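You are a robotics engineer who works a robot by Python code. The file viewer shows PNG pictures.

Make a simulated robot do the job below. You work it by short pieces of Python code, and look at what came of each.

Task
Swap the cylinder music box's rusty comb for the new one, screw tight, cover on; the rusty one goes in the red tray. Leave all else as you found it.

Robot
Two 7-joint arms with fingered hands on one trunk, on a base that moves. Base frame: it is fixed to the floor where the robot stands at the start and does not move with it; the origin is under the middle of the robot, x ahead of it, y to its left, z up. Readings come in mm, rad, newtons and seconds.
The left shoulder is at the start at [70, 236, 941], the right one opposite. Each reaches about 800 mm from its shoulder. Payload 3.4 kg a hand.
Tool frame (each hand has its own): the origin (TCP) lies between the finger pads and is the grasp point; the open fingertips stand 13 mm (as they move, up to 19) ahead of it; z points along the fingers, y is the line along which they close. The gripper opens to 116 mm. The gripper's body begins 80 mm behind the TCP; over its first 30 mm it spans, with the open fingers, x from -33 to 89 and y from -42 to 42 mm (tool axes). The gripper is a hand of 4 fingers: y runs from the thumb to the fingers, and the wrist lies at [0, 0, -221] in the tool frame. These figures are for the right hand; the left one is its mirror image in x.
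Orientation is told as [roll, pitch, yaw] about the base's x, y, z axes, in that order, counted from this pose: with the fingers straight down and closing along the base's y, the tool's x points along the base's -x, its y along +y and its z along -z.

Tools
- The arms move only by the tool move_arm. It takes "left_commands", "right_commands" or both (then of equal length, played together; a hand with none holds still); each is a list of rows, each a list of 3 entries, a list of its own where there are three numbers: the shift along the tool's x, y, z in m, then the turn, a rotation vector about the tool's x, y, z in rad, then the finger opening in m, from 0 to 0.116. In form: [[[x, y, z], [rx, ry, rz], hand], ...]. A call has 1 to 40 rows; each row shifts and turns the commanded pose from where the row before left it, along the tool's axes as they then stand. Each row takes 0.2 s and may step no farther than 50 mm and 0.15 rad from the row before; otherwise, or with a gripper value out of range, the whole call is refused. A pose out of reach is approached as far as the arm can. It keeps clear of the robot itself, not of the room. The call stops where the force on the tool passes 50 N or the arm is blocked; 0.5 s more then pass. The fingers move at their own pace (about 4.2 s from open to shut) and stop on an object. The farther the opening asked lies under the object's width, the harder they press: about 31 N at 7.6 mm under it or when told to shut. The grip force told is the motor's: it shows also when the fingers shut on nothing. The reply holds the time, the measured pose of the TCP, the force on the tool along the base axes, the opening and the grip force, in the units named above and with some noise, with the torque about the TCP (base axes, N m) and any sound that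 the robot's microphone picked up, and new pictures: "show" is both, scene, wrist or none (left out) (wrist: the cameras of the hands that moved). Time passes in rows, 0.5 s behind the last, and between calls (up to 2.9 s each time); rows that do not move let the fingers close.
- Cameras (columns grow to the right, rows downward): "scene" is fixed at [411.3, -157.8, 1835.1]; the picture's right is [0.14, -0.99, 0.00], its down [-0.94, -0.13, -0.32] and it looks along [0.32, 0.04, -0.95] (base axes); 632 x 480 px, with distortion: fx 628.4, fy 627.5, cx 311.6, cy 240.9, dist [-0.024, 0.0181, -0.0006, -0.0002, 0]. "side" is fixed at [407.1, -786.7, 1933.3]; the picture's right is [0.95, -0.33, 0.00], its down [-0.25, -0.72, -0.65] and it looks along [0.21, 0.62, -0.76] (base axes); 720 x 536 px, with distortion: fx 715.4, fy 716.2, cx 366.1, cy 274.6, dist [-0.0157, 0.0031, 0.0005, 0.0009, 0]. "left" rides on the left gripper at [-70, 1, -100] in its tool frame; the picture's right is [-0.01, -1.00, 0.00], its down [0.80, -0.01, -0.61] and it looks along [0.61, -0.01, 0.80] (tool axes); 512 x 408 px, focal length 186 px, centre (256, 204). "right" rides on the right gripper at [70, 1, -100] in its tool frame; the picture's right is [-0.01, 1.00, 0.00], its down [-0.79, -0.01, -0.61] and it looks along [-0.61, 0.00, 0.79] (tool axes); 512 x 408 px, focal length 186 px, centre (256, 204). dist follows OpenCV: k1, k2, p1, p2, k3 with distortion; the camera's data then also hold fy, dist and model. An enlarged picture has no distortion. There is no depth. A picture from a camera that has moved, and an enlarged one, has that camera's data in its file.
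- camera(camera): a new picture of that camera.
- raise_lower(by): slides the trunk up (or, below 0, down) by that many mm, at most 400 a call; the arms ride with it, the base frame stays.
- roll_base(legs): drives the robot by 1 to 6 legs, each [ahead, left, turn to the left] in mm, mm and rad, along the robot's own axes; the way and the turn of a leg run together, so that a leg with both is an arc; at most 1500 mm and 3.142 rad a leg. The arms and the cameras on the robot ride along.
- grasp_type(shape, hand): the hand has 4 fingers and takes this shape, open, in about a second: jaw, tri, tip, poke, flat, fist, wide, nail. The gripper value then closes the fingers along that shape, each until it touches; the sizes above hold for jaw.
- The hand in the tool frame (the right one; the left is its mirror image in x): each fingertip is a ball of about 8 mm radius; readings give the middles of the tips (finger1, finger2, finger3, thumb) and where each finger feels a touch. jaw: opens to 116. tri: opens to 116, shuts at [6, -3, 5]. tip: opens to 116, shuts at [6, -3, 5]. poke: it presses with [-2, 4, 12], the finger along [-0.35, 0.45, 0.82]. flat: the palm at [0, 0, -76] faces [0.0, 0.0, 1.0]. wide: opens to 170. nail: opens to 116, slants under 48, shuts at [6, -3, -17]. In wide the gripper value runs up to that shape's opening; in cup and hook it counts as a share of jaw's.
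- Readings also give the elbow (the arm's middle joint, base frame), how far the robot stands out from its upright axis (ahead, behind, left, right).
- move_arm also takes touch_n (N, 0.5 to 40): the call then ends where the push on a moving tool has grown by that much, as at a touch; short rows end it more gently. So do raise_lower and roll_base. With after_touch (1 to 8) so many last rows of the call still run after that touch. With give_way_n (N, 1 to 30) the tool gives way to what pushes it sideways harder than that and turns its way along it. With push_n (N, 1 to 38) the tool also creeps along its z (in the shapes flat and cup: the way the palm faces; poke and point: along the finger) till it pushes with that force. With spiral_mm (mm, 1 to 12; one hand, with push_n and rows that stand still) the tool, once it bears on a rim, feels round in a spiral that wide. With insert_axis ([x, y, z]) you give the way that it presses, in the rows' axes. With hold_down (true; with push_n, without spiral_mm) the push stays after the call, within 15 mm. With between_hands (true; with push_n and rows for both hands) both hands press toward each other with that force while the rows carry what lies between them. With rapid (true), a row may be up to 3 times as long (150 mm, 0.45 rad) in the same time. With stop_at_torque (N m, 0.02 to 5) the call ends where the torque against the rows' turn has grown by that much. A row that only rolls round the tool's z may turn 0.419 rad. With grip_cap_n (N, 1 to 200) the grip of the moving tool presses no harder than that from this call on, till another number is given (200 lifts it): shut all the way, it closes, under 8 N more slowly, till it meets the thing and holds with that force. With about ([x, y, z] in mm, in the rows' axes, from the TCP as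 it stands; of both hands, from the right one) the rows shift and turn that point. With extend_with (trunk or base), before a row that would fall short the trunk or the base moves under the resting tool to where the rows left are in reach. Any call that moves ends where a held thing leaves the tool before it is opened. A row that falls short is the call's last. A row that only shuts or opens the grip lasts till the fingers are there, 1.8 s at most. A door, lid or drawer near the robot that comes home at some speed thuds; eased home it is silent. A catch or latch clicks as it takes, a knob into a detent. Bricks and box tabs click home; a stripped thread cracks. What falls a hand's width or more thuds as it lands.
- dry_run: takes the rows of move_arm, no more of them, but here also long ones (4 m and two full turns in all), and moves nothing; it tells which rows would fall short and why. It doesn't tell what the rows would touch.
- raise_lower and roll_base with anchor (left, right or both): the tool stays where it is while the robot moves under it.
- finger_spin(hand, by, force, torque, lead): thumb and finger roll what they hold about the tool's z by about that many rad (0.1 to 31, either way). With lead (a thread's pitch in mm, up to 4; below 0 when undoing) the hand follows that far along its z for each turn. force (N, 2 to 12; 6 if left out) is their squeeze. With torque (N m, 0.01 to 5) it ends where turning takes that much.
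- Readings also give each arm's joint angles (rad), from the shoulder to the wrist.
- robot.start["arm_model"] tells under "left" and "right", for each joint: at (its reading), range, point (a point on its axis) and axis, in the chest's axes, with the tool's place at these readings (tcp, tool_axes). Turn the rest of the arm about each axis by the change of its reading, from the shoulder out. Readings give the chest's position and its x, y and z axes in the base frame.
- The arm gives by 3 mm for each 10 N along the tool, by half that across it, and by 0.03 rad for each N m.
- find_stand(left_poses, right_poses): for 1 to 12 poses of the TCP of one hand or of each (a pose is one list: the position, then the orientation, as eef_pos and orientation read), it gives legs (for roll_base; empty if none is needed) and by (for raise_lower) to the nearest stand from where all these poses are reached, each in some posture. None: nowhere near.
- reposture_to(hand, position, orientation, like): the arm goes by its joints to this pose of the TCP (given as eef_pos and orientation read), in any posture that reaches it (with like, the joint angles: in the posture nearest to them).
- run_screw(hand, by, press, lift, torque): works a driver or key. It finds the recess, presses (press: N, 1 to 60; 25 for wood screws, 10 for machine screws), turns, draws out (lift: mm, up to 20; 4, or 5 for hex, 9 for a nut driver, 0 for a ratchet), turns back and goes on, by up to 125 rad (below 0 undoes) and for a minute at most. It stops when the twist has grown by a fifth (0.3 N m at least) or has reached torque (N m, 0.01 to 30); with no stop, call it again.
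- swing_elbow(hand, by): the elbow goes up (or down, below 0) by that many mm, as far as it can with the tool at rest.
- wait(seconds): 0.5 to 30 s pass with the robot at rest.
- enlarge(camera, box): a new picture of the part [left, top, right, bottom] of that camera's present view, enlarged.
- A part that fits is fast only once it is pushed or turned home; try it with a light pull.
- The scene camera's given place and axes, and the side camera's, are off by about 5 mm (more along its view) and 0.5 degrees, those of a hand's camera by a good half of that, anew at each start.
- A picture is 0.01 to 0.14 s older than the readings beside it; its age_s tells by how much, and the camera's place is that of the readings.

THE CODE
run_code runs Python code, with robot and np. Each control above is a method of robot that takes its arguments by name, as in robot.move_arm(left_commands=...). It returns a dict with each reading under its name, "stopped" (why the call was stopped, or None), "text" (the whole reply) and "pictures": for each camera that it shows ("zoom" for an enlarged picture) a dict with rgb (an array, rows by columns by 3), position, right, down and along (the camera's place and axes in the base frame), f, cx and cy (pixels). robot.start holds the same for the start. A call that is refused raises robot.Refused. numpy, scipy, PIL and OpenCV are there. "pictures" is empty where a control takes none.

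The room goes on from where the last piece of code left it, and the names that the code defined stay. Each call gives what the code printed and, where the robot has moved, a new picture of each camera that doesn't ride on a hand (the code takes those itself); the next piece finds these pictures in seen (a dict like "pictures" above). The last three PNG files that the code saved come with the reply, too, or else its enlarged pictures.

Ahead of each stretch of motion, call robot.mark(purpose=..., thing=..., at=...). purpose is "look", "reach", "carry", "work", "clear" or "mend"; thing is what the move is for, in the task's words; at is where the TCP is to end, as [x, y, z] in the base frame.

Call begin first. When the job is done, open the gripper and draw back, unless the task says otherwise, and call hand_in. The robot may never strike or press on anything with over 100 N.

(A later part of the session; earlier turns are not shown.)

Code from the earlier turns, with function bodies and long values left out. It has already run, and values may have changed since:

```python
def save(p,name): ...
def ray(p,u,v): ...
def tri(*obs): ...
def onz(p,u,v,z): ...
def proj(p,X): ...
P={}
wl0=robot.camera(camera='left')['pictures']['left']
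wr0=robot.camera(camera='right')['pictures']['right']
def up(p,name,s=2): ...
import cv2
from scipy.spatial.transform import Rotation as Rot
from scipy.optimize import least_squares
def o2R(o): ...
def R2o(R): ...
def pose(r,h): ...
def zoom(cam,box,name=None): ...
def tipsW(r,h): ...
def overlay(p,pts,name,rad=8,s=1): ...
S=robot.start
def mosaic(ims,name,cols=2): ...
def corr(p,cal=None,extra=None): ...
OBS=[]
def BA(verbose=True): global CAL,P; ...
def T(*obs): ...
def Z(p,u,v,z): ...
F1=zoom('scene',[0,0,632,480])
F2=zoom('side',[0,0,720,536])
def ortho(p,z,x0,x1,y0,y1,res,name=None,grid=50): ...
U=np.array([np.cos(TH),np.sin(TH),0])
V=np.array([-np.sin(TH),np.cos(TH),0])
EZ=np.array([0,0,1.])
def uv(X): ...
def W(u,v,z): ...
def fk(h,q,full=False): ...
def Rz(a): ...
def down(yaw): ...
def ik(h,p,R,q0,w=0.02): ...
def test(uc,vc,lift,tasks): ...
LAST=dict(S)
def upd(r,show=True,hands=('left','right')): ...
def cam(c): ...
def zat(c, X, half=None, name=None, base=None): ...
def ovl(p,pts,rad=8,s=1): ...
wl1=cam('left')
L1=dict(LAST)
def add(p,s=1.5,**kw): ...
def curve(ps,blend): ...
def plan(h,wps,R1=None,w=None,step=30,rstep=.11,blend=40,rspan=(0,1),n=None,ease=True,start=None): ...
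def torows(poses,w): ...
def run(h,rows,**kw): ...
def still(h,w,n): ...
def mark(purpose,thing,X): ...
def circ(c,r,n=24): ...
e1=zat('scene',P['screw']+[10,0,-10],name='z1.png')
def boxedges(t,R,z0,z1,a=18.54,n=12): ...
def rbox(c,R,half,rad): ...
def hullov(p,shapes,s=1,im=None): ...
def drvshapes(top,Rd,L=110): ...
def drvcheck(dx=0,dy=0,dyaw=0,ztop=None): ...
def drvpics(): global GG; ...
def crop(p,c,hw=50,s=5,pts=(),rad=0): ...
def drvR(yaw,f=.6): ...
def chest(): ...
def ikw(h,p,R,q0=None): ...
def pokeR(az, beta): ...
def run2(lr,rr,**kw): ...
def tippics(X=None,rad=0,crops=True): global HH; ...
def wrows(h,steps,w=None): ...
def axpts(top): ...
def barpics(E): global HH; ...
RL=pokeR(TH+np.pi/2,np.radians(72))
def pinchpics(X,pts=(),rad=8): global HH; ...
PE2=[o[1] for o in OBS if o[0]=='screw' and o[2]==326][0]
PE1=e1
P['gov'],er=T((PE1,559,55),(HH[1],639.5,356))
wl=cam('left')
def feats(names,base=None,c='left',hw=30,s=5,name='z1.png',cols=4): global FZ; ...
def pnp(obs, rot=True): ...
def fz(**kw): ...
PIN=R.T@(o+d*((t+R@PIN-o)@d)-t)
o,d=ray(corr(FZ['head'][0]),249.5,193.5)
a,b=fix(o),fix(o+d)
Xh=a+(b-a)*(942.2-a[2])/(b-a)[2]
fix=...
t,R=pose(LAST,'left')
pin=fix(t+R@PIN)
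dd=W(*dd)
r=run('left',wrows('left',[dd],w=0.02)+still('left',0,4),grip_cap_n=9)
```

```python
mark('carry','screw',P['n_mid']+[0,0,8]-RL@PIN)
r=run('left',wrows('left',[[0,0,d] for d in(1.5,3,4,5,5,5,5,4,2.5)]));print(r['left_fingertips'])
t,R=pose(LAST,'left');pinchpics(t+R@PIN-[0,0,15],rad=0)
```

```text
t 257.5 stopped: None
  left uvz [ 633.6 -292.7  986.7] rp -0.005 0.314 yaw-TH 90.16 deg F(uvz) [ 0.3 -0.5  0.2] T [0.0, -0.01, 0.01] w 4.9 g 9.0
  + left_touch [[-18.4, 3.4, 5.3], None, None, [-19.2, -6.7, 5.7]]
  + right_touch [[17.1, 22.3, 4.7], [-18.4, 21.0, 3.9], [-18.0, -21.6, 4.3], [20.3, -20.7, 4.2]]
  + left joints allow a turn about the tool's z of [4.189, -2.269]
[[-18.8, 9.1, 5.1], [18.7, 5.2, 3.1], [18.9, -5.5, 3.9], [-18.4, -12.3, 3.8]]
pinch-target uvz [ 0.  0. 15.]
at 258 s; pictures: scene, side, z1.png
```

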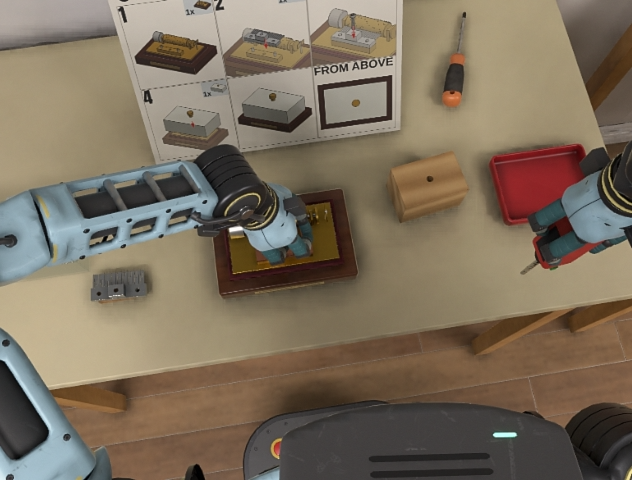

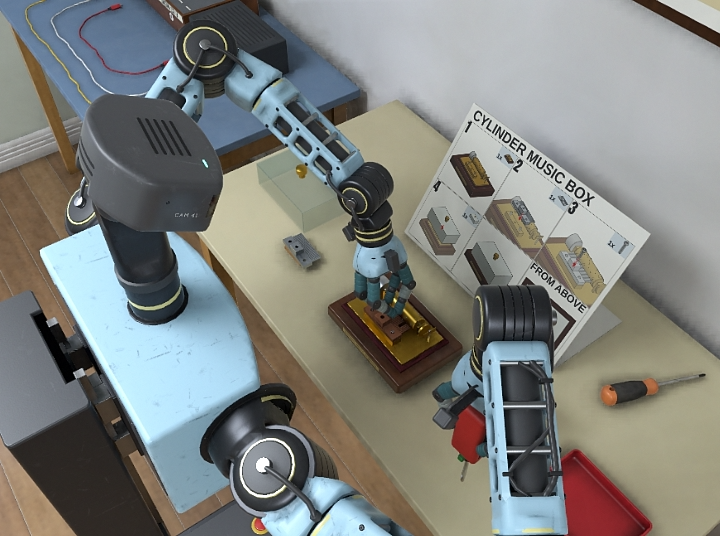

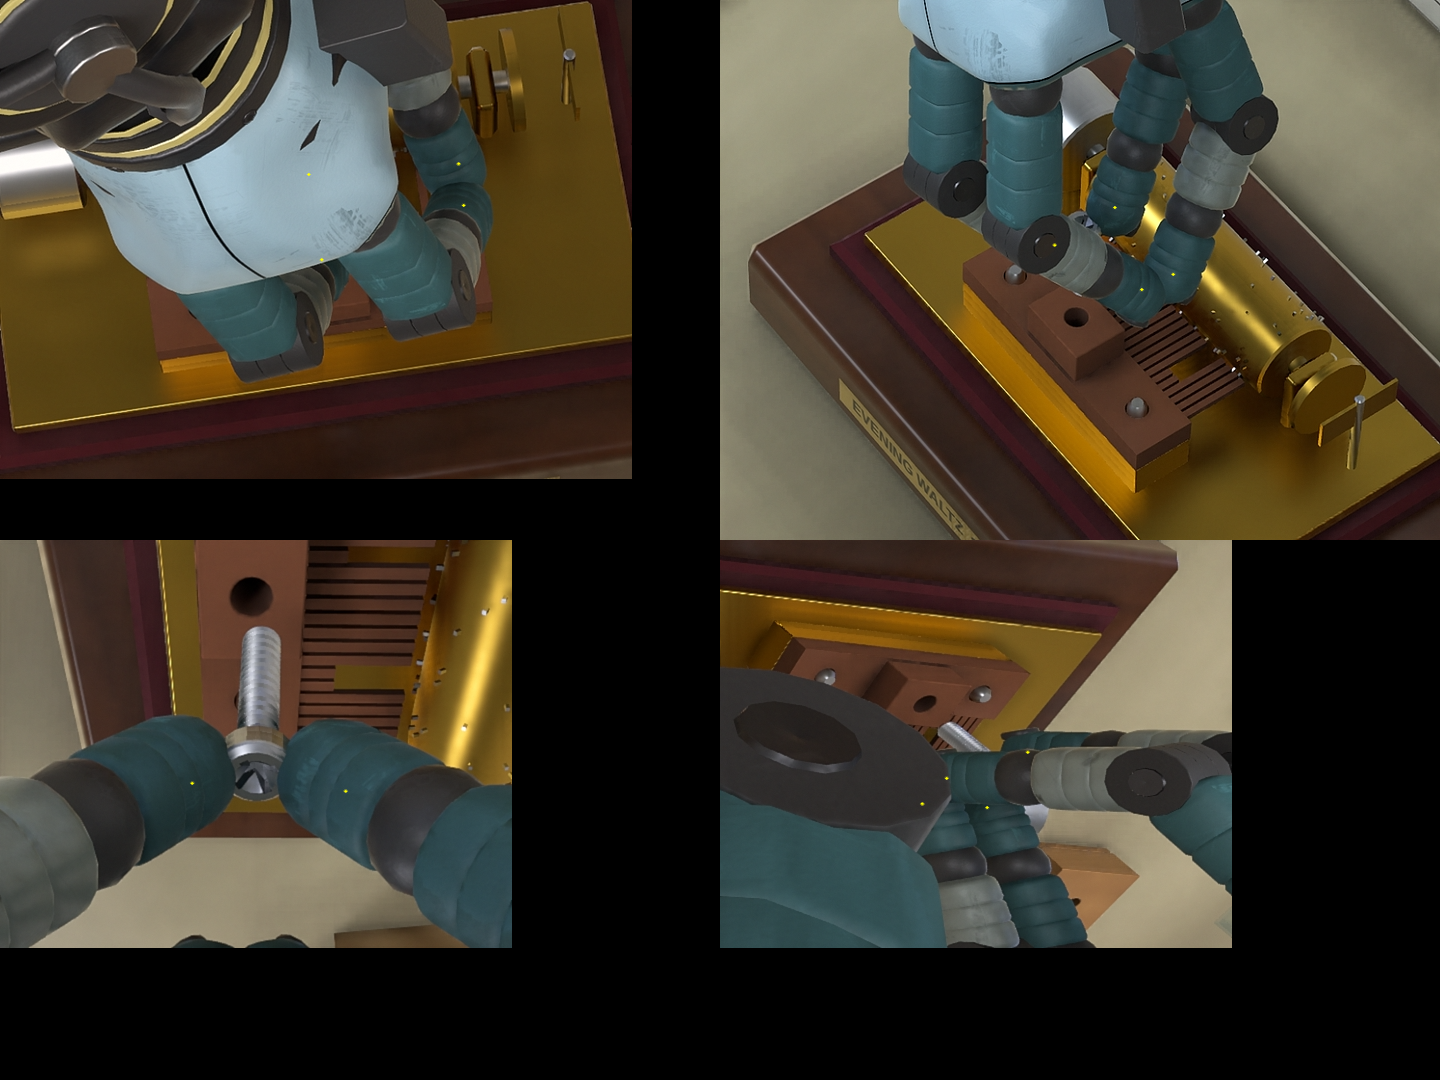

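```python
P['o_mid']=W(634.2,-275.3,933.3)
feats(['pinL','o_FL','o_BL','gov','o_mid'],cols=3,name='z2.png',hw=36,s=4)
t,R=pose(LAST,'left')
m1=zat('left',t+R@PIN-[0,0,14]);m2=HH[3]
mosaic([ovl(m1,[],0,2),crop(m2,(222,175),hw=50,s=6,pts=[P['o_mid'],P['pinL']])],'z1.png')
```

```text
pinL [254.8 201.6]
o_FL [254.  201.2]
o_BL [255.1 205.3]
gov [256.8 203.4]
o_mid [257.1 202.6]
at 258 s; pictures: z2.png
```

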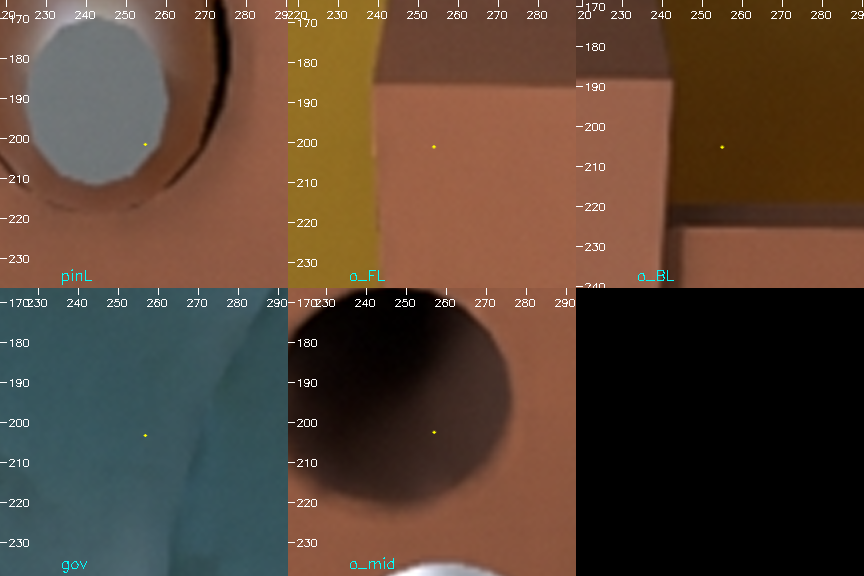

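View /workdir/runs/start0/z1.png

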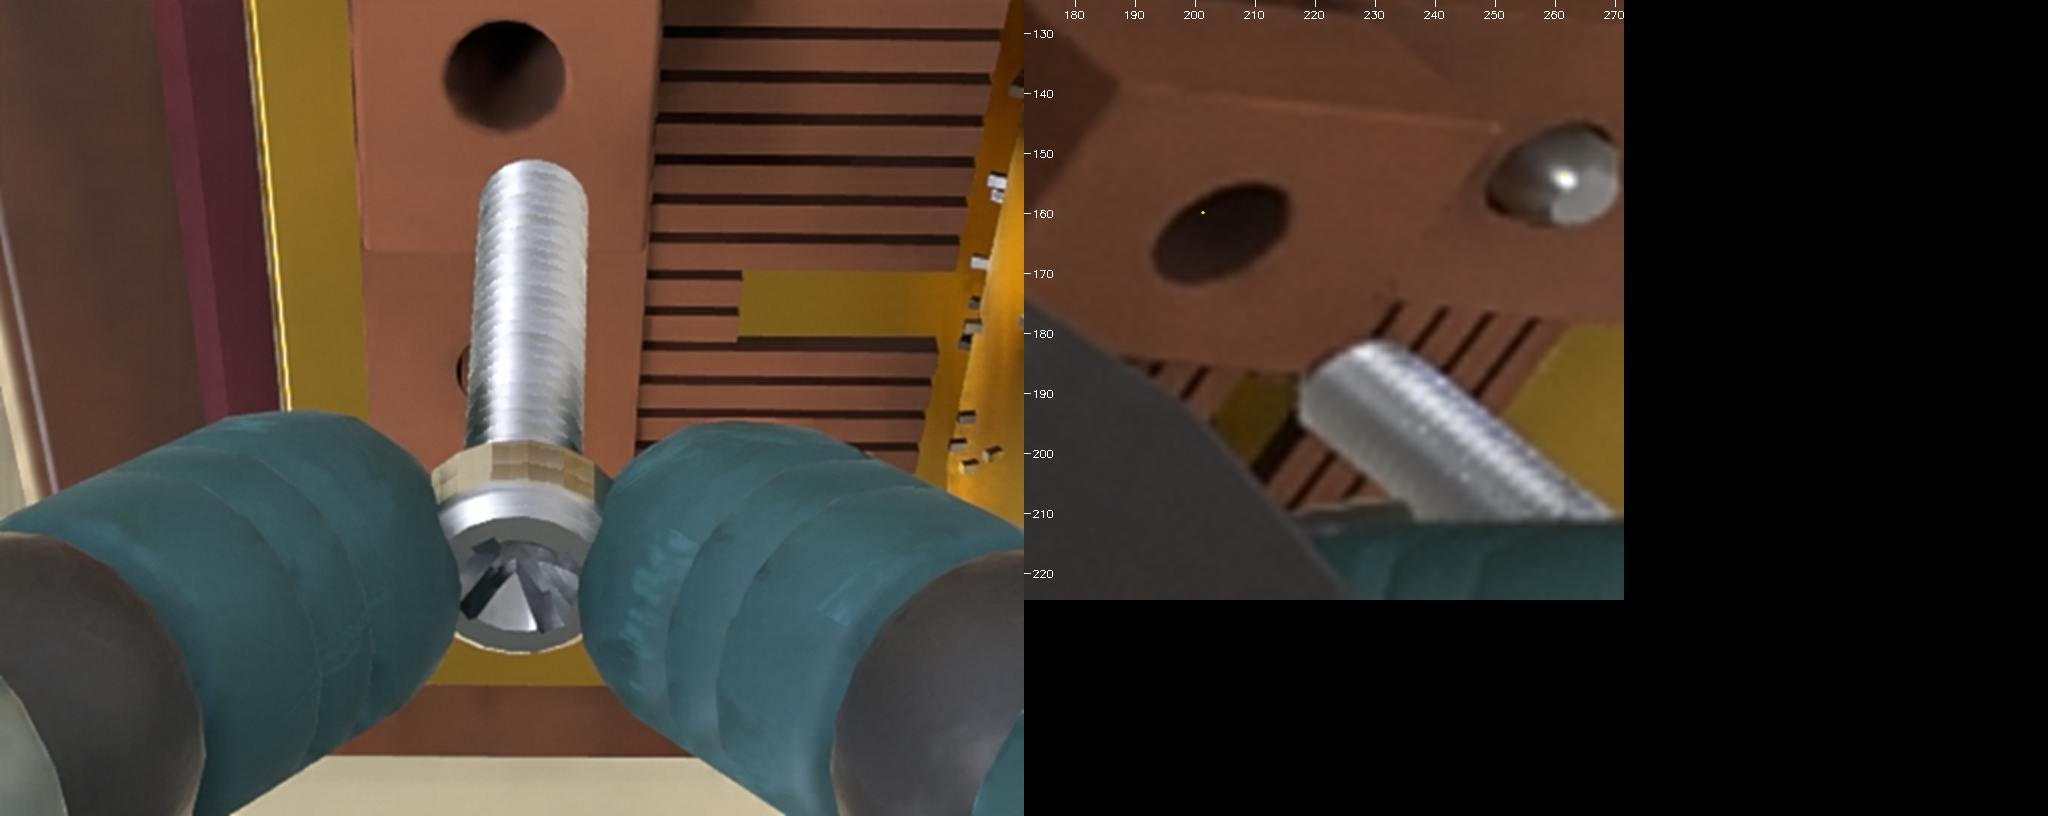

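```python
fix=pnp(fz(pinL=(242.5,190.5),o_FL=(238.5,185),o_BL=(243,188),o_mid=(246,193.5)))
def fixpic(p,fix):
    q=corr(p);o=q['position'];o2=fix(o)
    for k in('right','down','along'): q[k]=fix(o+q[k])-o2
    q['position']=o2;return q
t,R=pose(LAST,'left');tt=fix(t);Rt=np.array([fix(t+R[:,i])-tt for i in range(3)]).T
q=fixpic(m1,fix)
X,er=tri((q,266.5,103.5),(corr(m2),224.8,185.8));o,d=ray(q,266.5,103.5);X=o+d*((X-o)@d);print('tip',uv(X),er)
o,d=ray(q,261.3,290.8);Hd=o+d*((tt+Rt@PIN+[0,0,1.9]-o)@d);print('head',uv(Hd),np.linalg.norm(Hd-X))
STIP=Rt.T@(X-tt);SHD=Rt.T@(Hd-tt);print(STIP,SHD)
a=(X-Hd)/np.linalg.norm(X-Hd);print('lean deg',np.degrees(uv(a)[:2]))
RN=Rz(np.radians(-3))@Rot.from_rotvec(np.cross(a,-EZ)*.8).as_matrix()@R
G=P['n_mid']+[0,0,9]-RN@STIP
print(ikw('left',G,RN))
r=run('left',plan('left',[t+V*90+[0,0,8]-U*8,G+[0,0,62]-V*25,G],RN,step=30,blend=45));print(r['left_fingertips'])
t,R=pose(LAST,'left');pinchpics(P['n_mid'],pts=[t+R@STIP,t+R@SHD,P['n_mid']],rad=0)
feats(['n_L','n_FL','n_mid','n_toothL','n_toothR','n_bossFL'],cols=3,name='z2.png',hw=50,s=4)
```

```text
pnp shift uvz [ 1.3 -1.2 -0.4] rot mrad [-0.1 -0.  -0.2] res [-0.3 -1.9  0.5 -0.1 -0.4  1.   0.3  1. ]
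tip [ 635.8 -275.1  946.6] [0.01, 0.01]
head [ 635.  -275.6  976.4] 29.839838370879242
[-30.2  -0.7  32. ] [-20.5  -0.1   3.8]
lean deg [1.5 1. ]
([2.0, 1.35, -2.28, 1.95, -1.27, 1.14, 0.41], 0.0, 0.28, array([ 366.3,  175.1, 1237.8]))
t 261.4 stopped: None
  left uvz [621.7 -28.6 936.1] rp 0.020 0.328 yaw-TH 87.64 deg F(uvz) [ 0.3 -0.7  1.1] T [0.01, 0.01, 0.0] w 4.9 g 8.9
  + left_touch [[-19.2, 3.7, 5.1], None, None, [-18.8, -6.9, 5.6]]
  + right_touch [[16.6, 21.6, 3.7], [-18.1, 21.0, 4.6], [-17.1, -21.0, 4.9], [19.1, -19.9, 4.5]]
  + left joints allow a turn about the tool's z of [3.316, -2.618]
[[-18.8, 9.1, 5.1], [18.7, 5.2, 3.1], [18.9, -5.5, 3.9], [-18.4, -12.3, 3.8]]
pinch-target uvz [ 2.2 -1.8 36.2]
n_L [257.9 201. ]
n_FL [255.9 198.8]
n_mid [256.6 201.5]
n_toothL [256.9 202. ]
n_toothR [255.4 201.7]
n_bossFL [254.8 201.6]
at 261 s; pictures: scene, side, z1.png, z2.png
```

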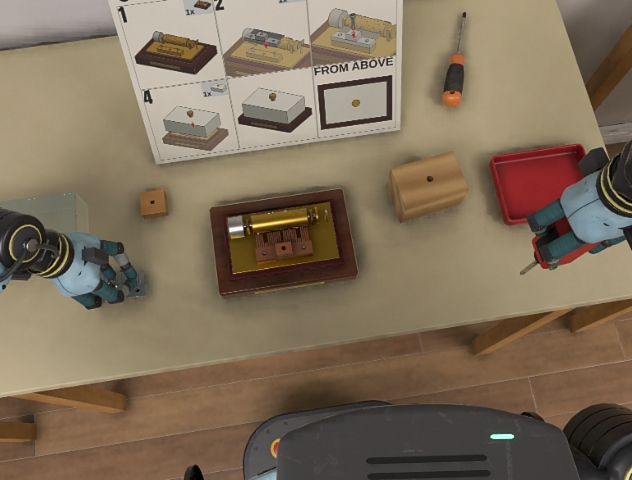

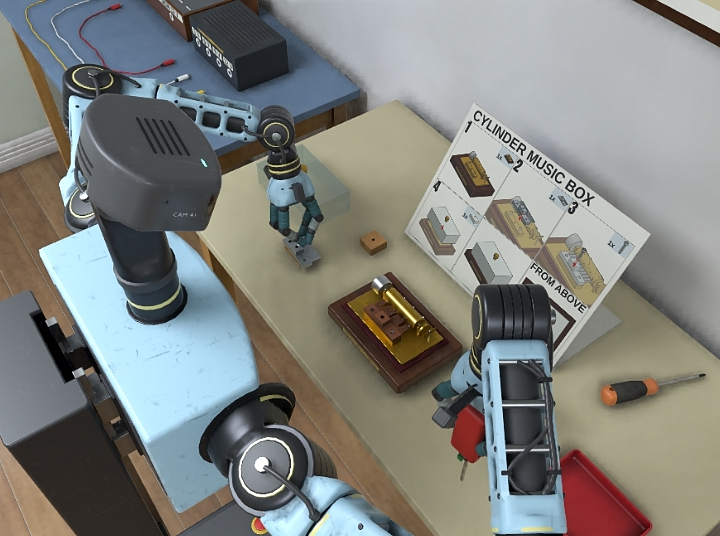

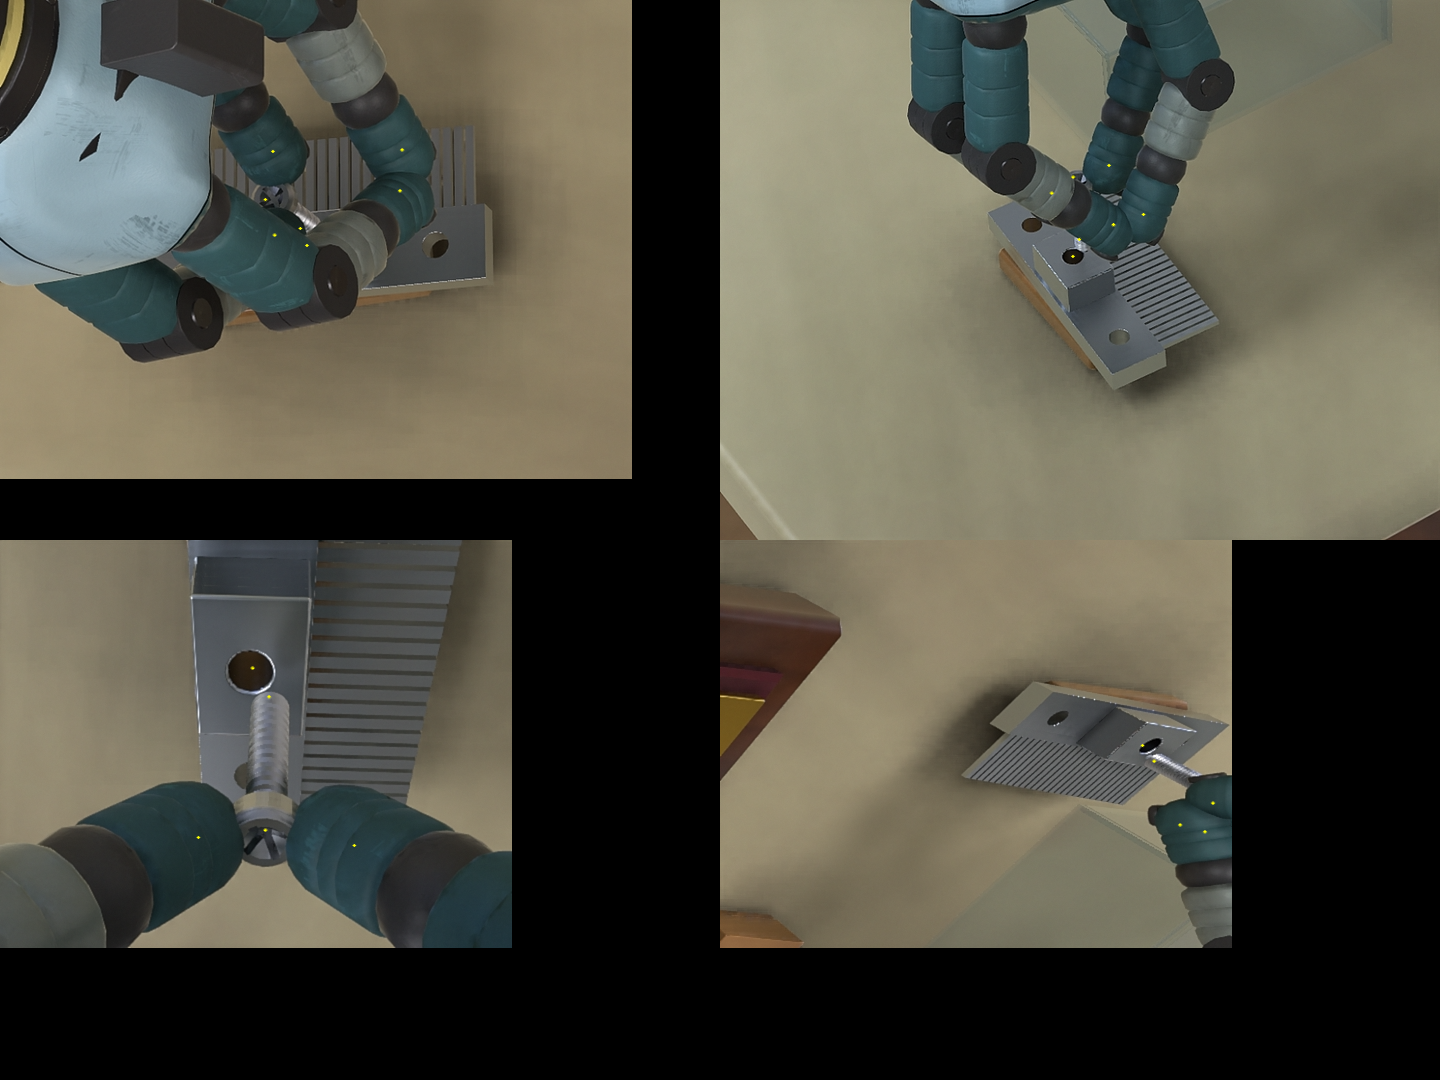

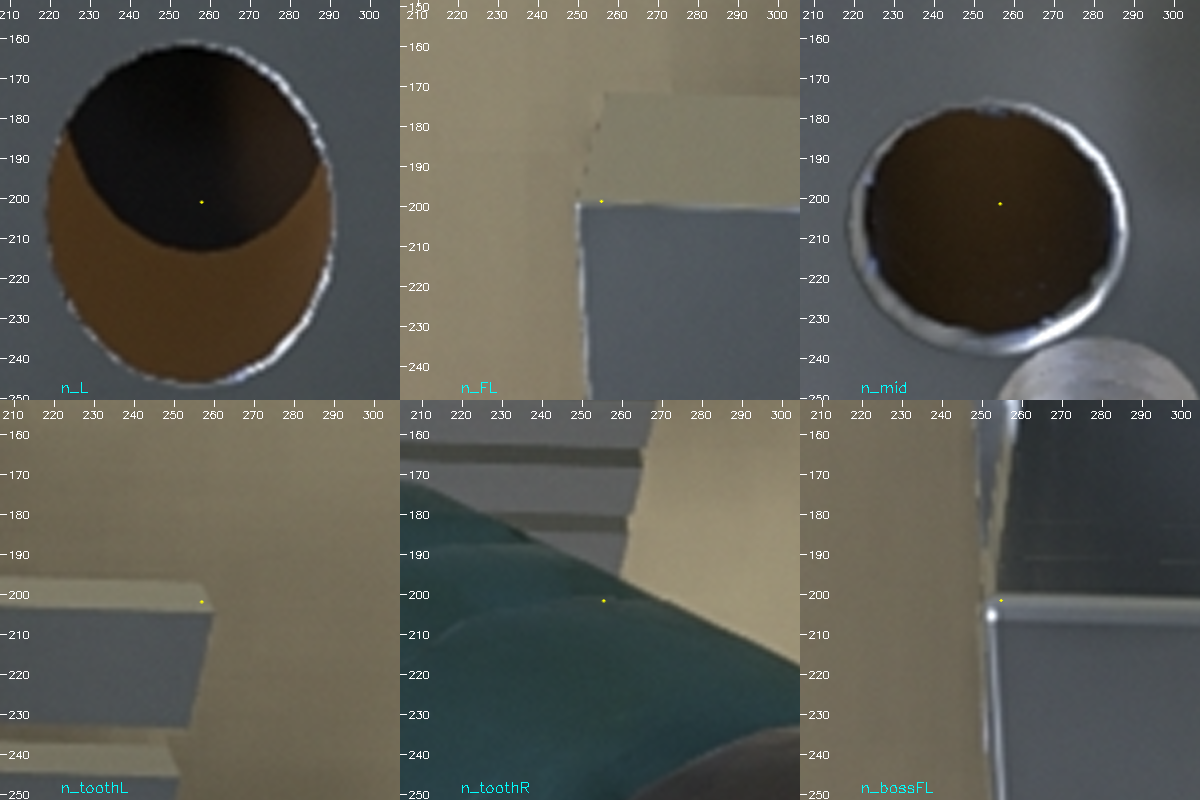

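```python
t,R=pose(LAST,'left')
def Mc(p): return np.array([p['right'],p['down'],p['along']]).T
print('now',R.T@(HH[2]['position']-t),R.T@(FZ['n_L'][0]['position']-t))
t0,R0_=pose(S,'left');print('start',R0_.T@(wl0['position']-t0));t1,R1_=pose(L1,'left');print('L1',R1_.T@(wl1['position']-t1))
print(np.round(R.T@Mc(HH[2])*1000,1),np.round(R0_.T@Mc(wl0)*1000,1))
m3=zoom('left',[ (0-m1['cx'])/m1['f']*185.7+256+.42,(0-m1['cy'])/m1['f']*185.7+204+.42,(512-m1['cx'])/m1['f']*185.7+256+.42,(408-m1['cy'])/m1['f']*185.7+204+.42])
print([(m['f'],m['cx'],m['cy']) for m in(m1,m3)])
mosaic([m1['rgb'],m3['rgb'],crop(HH[1],(358,248),hw=40,s=6,pts=[P['n_mid']]),crop(HH[3],(440,215),hw=40,s=6,pts=[P['n_mid']])],'z3.png')
```

```text
now [ -69.     2.  -100.3] [ -69.     2.  -100.3]
start [-69.5   0.  -99.6]
L1 [-70.    1.8 -99.3]
[[   -8.5   794.9   606.6]
 [-1000.     -7.1    -4.6]
 [    0.6  -606.6   795. ]] [[   -9.6   794.2   607.6]
 [-1000.     -7.4    -6.1]
 [   -0.4  -607.6   794.2]]
[(1114.2, 259.0, 540.0), (1105.6, 256.0, 537.4)]
at 261 s; pictures: z3.png
```

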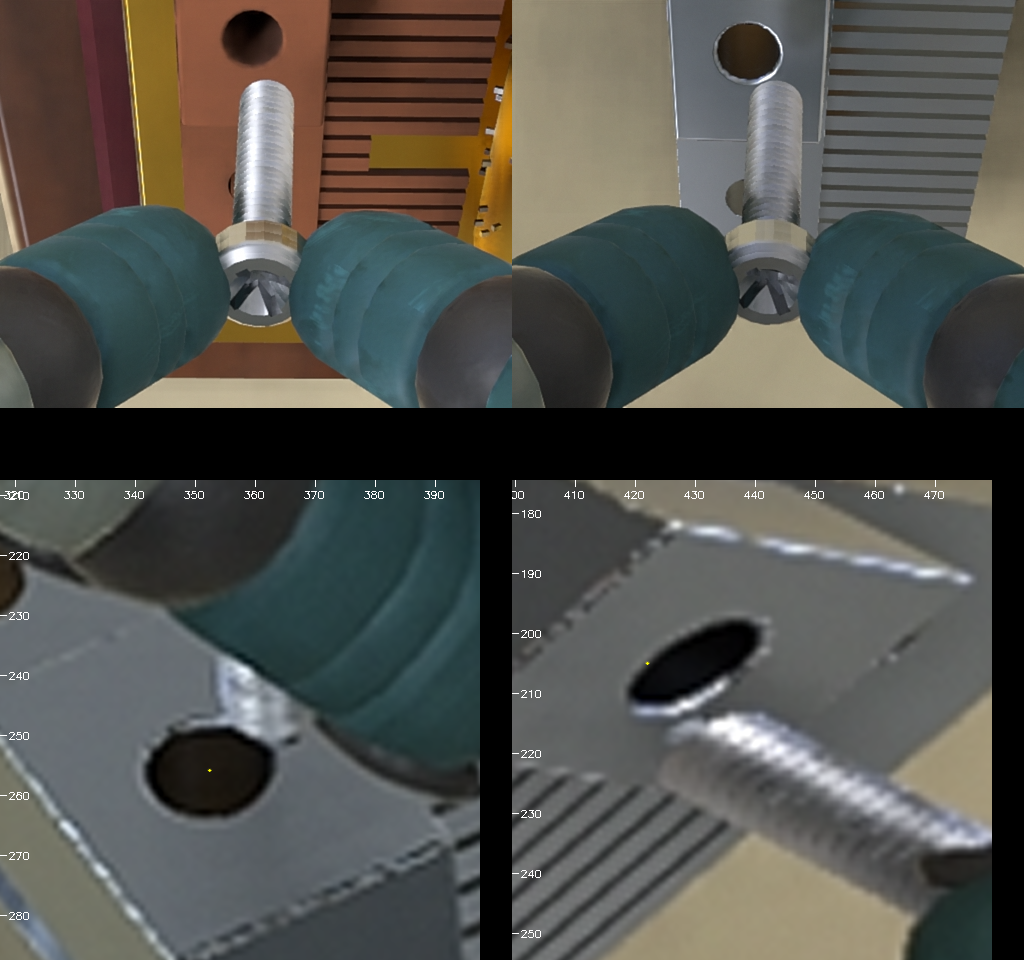

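```python
def tocam(q,X): return Mc(q).T@(X-q['position'])
def fromcam(q,c): return q['position']+Mc(q)@c
cTIP=tocam(q,X);cHD=tocam(q,Hd);print(cTIP,cHD)
fix=pnp(fz(n_L=(255,204),n_FL=(250,199.5),n_mid=(254,207),n_toothL=(260,204.5),n_bossFL=(252.5,205.5)))
q2=fixpic(m3,fix);X2=fromcam(q2,cTIP);H2=fromcam(q2,cHD)
hole=onz(fixpic(FZ['n_mid'][0],fix),254,207,P['n_mid'][2])
print('tip-hole',uv(X2-hole),'axis',uv(X2-H2))
Xs,er=tri((q2,*proj(q2,X2)),(corr(HH[1]),361,245),(corr(HH[3]),425.5,219.5));print(uv(Xs-P['n_mid']),er)
```

```text
[  0.9 -49.  125. ] [  0.2 -24.2 108.4]
pnp shift uvz [ 0.2 -0.4 -1.8] rot mrad [-0.1  0.3  0.4] res [ 0.4 -0.3  1.6 -0.1  0.2  0.3 -1.3 -1.  -1.1  1.4]
tip-hole [ 3.1 -2.9  5.7] axis [  0.1   0.  -29.8]
[ 2.9 -2.5  6. ] [0.27, 0.62, 0.36]
at 261 s; pictures: none, as the robot has not moved
```

```python
dd=W(-3.0,2.7,-3.6)
r=run('left',wrows('left',[dd*.55,dd*.45]))
def track(names,ref,c='left',hw=34):
    # find features by matching patches of the reference pictures; ref: name -> (pic,u,v)
    global FZ
    b=cam(c);out={};ims=[];FZ={}
    for n in names:
        q=zat(c,P[n],base=b);a=proj(corr(q),P[n]);p0,u0,v0=ref[n];q0=corr(p0);q1=corr(q)
        # warp the reference by the level plane through the feature
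        X0=onz(q0,u0,v0,P[n][2]);cs=[np.array([x,y,0.]) for x,y in((-4,-4),(4,-4),(4,4),(-4,4))]
        Hm=cv2.getPerspectiveTransform(np.float32([proj(q0,X0+k) for k in cs]),np.float32([proj(q1,P[n]+k)-a+hw for k in cs]))
        g=lambda im:cv2.GaussianBlur(np.asarray(im,np.float32),(0,0),1.0)
        tp=cv2.warpPerspective(g(p0['rgb']),Hm,(2*hw+1,2*hw+1))
        S_=50;x0=int(round(a[0]))-hw-S_;y0=int(round(a[1]))-hw-S_
        if x0<0 or y0<0 or x0+2*(hw+S_)>511 or y0+2*(hw+S_)>407: print(n,'out of view');continue
        m=cv2.matchTemplate(g(q['rgb'])[y0:y0+2*(hw+S_)+1,x0:x0+2*(hw+S_)+1],tp,cv2.TM_CCOEFF_NORMED)
        j,i=np.unravel_index(m.argmax(),m.shape);u,v=x0+i+hw,y0+j+hw;FZ[n]=(q,a)
        o=crop(q,(u,v),hw=50,s=3);cv2.drawMarker(o,(151,151),(0,255,0),0,14);cv2.putText(o,'%s %.2f'%(n,m.max()),(60,290),0,.5,(0,255,255));ims.append(o)
        if m.max()>.7: out[n]=(q,float(u),float(v))
    mosaic(ims,'z2.png',3);return out
def pnpd(d): return pnp([(P[n],*v) for n,v in d.items()])
NREF={n:(FZ[n][0],*v) for n,v in dict(n_L=(255,204),n_FL=(250,199.5),n_mid=(254,207),n_toothL=(260,204.5),n_bossFL=(252.5,205.5)).items()}
for n,(p,u,v) in NREF.items(): P[n]=onz(fixpic(p,fix),u,v,P[n][2])
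ob=track(['n_L','n_FL','n_toothL','n_bossFL'],NREF);fix=pnpd(ob)
pinchpics(P['n_mid'],rad=0)
q2=fixpic(HH[2],fix);X2=fromcam(q2,cTIP);print('tip-hole',uv(X2-P['n_mid']))
```

```text
t 262.1 stopped: None
  left uvz [618.1 -26.5 933.4] rp 0.020 0.330 yaw-TH 87.76 deg F(uvz) [-0.4 -0.5  0.3] T [0.01, -0.02, 0.04] w 4.9 g 9.3
  + left_touch [[-18.5, 3.8, 5.1], None, None, [-18.6, -6.8, 4.7]]
  + right_touch [[17.2, 22.2, 3.7], [-17.5, 21.2, 4.7], [-17.5, -20.8, 4.6], [19.2, -20.1, 4.6]]
  + left joints allow a turn about the tool's z of [3.316, -2.618]
pnp shift uvz [ 0.7 -0.9 -0.7] rot mrad [-0.1  0.1 -0.1] res [ 0.2  0.2  0.2 -0.8 -0.7  0.   0.3  0.7]
pinch-target uvz [-1.4  0.2 33.4]
tip-hole [0.4 0.1 2.9]
at 262 s; pictures: scene, side, z2.png, z1.png
```

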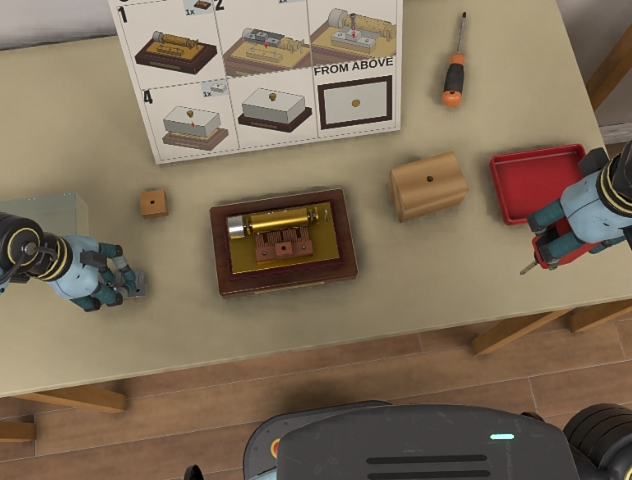

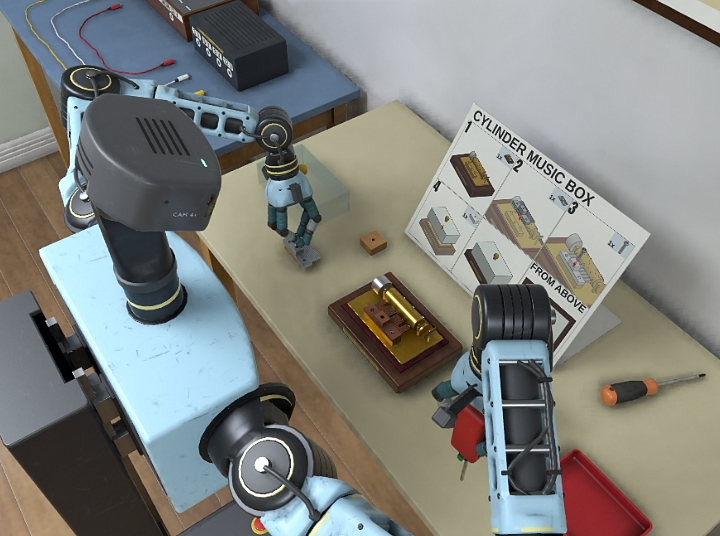

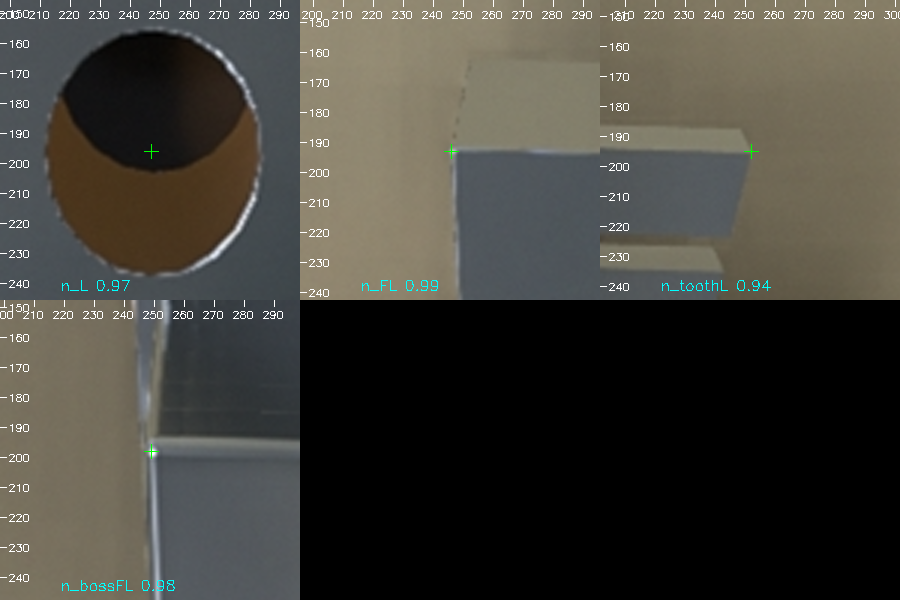

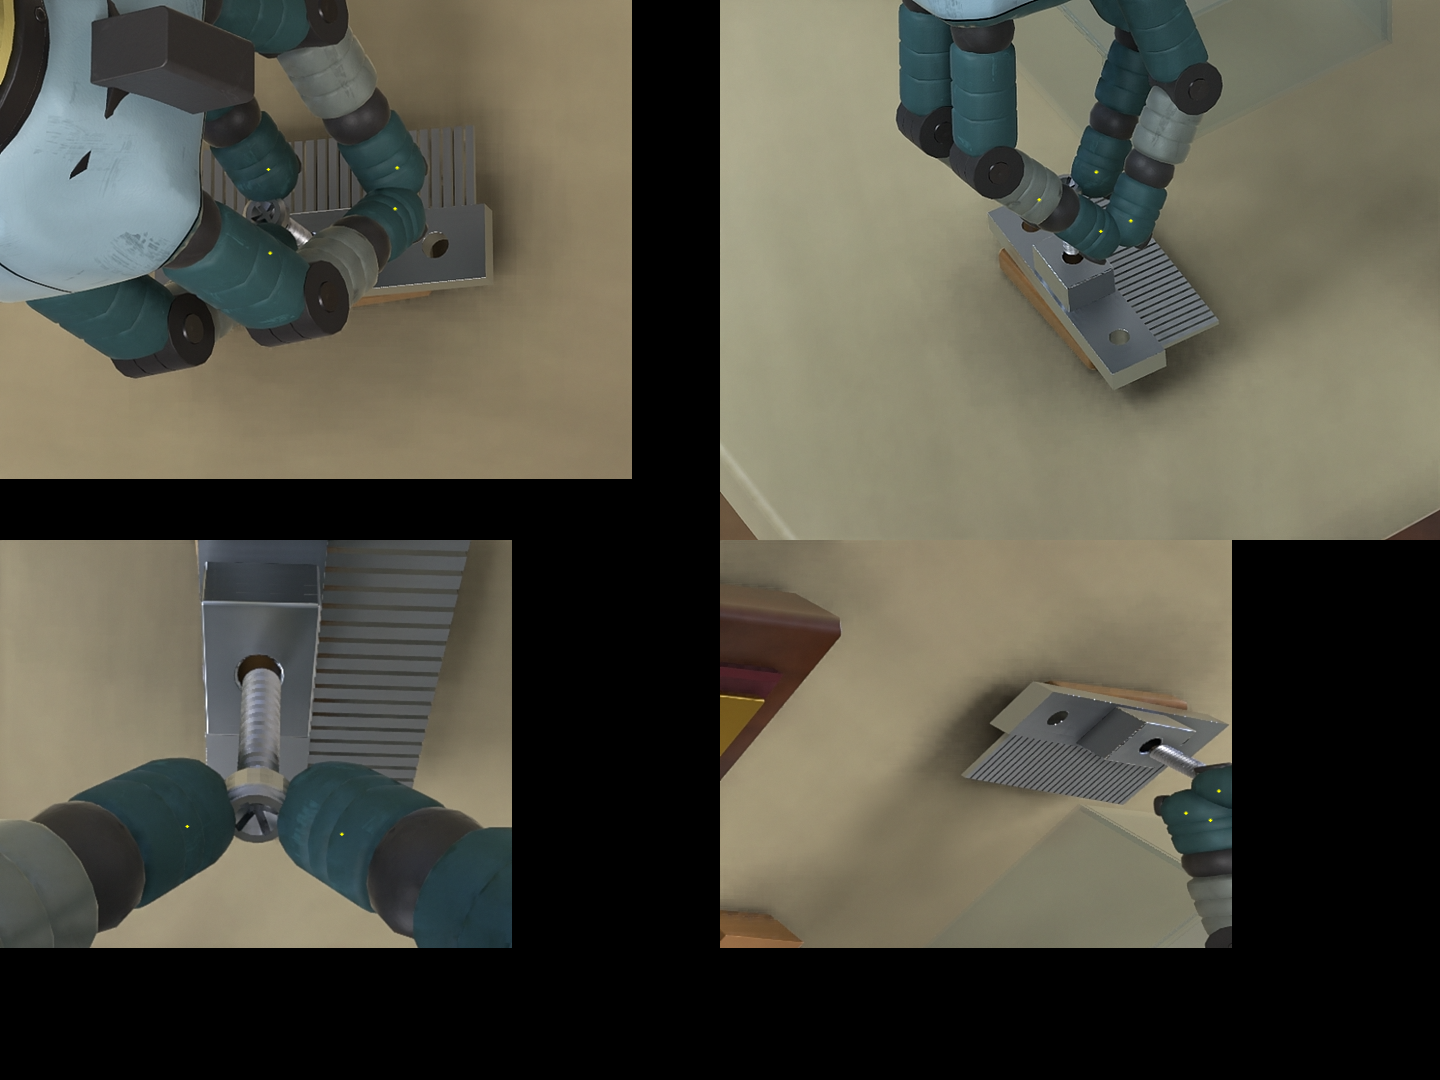

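```python
r=run('left',wrows('left',[W(-.2,-.1,-1.5),W(-.1,0,-1.5),W(0,0,-1.5),W(0,0,-1.5),W(0,0,-1.5)]),touch_n=3)
ob=track(['n_L','n_FL','n_toothL','n_bossFL'],NREF);fix=pnpd(ob)
pinchpics(P['n_mid'],rad=0)
q2=fixpic(HH[2],fix);X2=fromcam(q2,cTIP);print('tip-hole',uv(X2-P['n_mid']))
```

```text
t 263.5 stopped: None
  left uvz [616.1 -25.  925.7] rp 0.020 0.330 yaw-TH 87.64 deg F(uvz) [0.2 0.4 0.7] T [-0.04, 0.01, 0.01] w 4.9 g 9.5
  + left_touch [[-18.9, 4.6, 4.6], None, None, [-19.5, -6.9, 5.5]]
  + right_touch [[17.1, 21.6, 4.6], [-17.5, 21.5, 3.4], [-17.0, -21.6, 5.3], [19.1, -19.9, 4.2]]
  + left joints allow a turn about the tool's z of [3.316, -2.618]
pnp shift uvz [ 0.5 -0.6 -1.2] rot mrad [-0.1 -0.1 -0.4] res [-0.3  0.3  0.3 -0.7 -0.2  0.3  0.1  0.1]
pinch-target uvz [-3.4  1.7 25.7]
tip-hole [-0.6  0.7 -3.7]
at 264 s; pictures: scene, side, z2.png, z1.png
```

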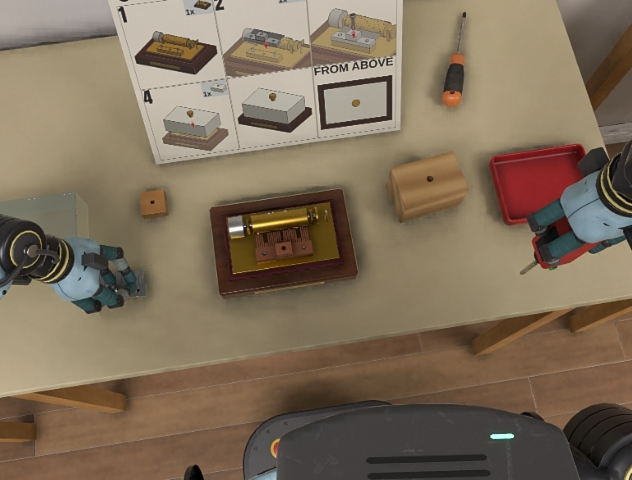

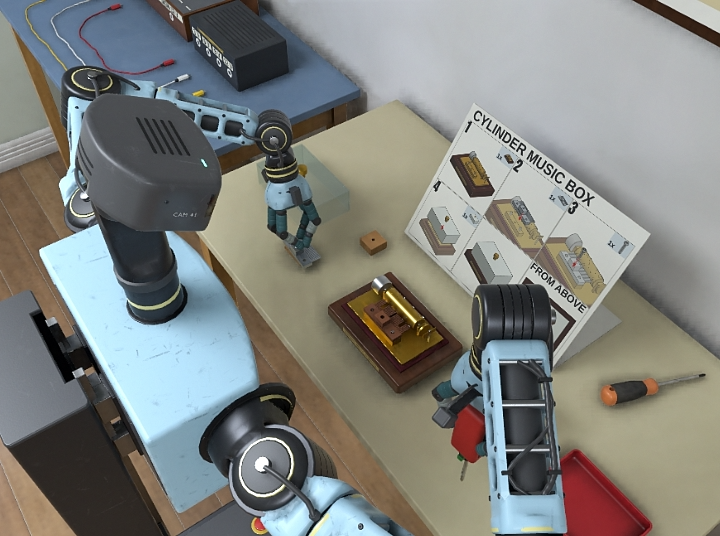

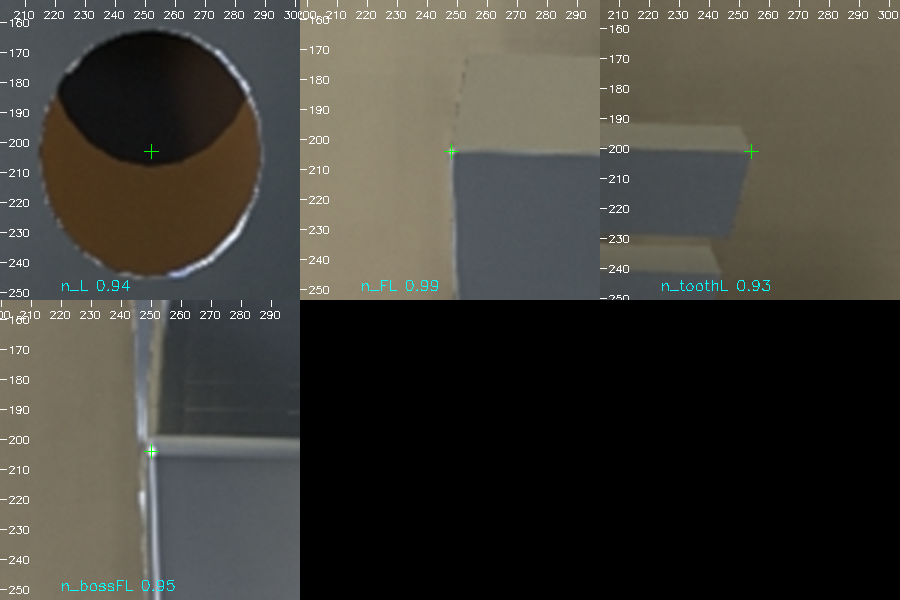

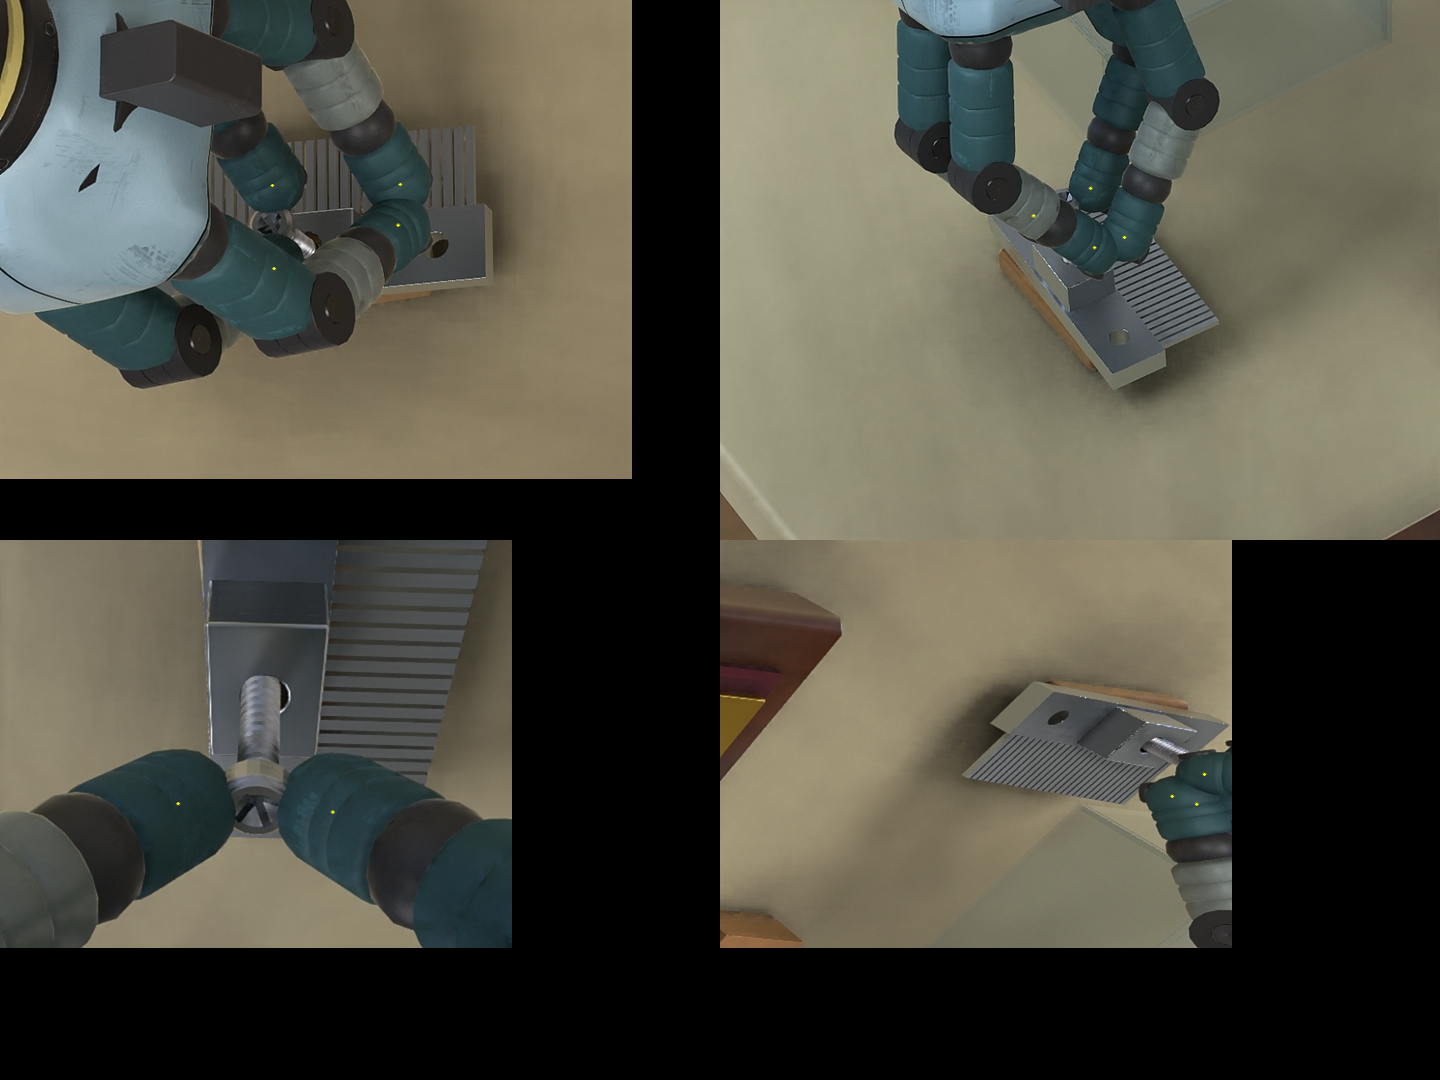

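```python
def rezoom(p,name=None):
    c=p['cam'];b={'scene':F1,'side':F2}.get(c) or {'left':wl0,'right':wr0}[c];H,Wd=p['rgb'].shape[:2]
    k=b['f']/p['f']
    return zoom(c,[(-.5-p['cx'])*k+b['cx']+.5,(-.5-p['cy'])*k+b['cy']+.5,(Wd-.5-p['cx'])*k+b['cx']+.5,(H-.5-p['cy'])*k+b['cy']+.5],name)
def align(p,ref):
    k=ref['f']/p['f'];A=np.float32([[k,0,ref['cx']-k*p['cx']],[0,k,ref['cy']-k*p['cy']]])
    return cv2.warpAffine(np.asarray(p['rgb']).astype(np.uint8),A,ref['rgb'].shape[1::-1],flags=cv2.INTER_CUBIC)
m4=rezoom(m3);A=align(m4,m3)
big=lambda im:cv2.resize(np.ascontiguousarray(im),None,fx=3,fy=3,interpolation=cv2.INTER_CUBIC)
ed=cv2.Canny(cv2.GaussianBlur(big(m3['rgb'][40:340,190:340]),(0,0),2),15,40)
B=big(A[40:340,190:340]);B2=B.copy();B2[ed>0]=(0,255,0)
mosaic([big(m3['rgb'][40:340,190:340]),B,B2],'z1.png',3)
```

```text
at 264 s; pictures: z1.png
```

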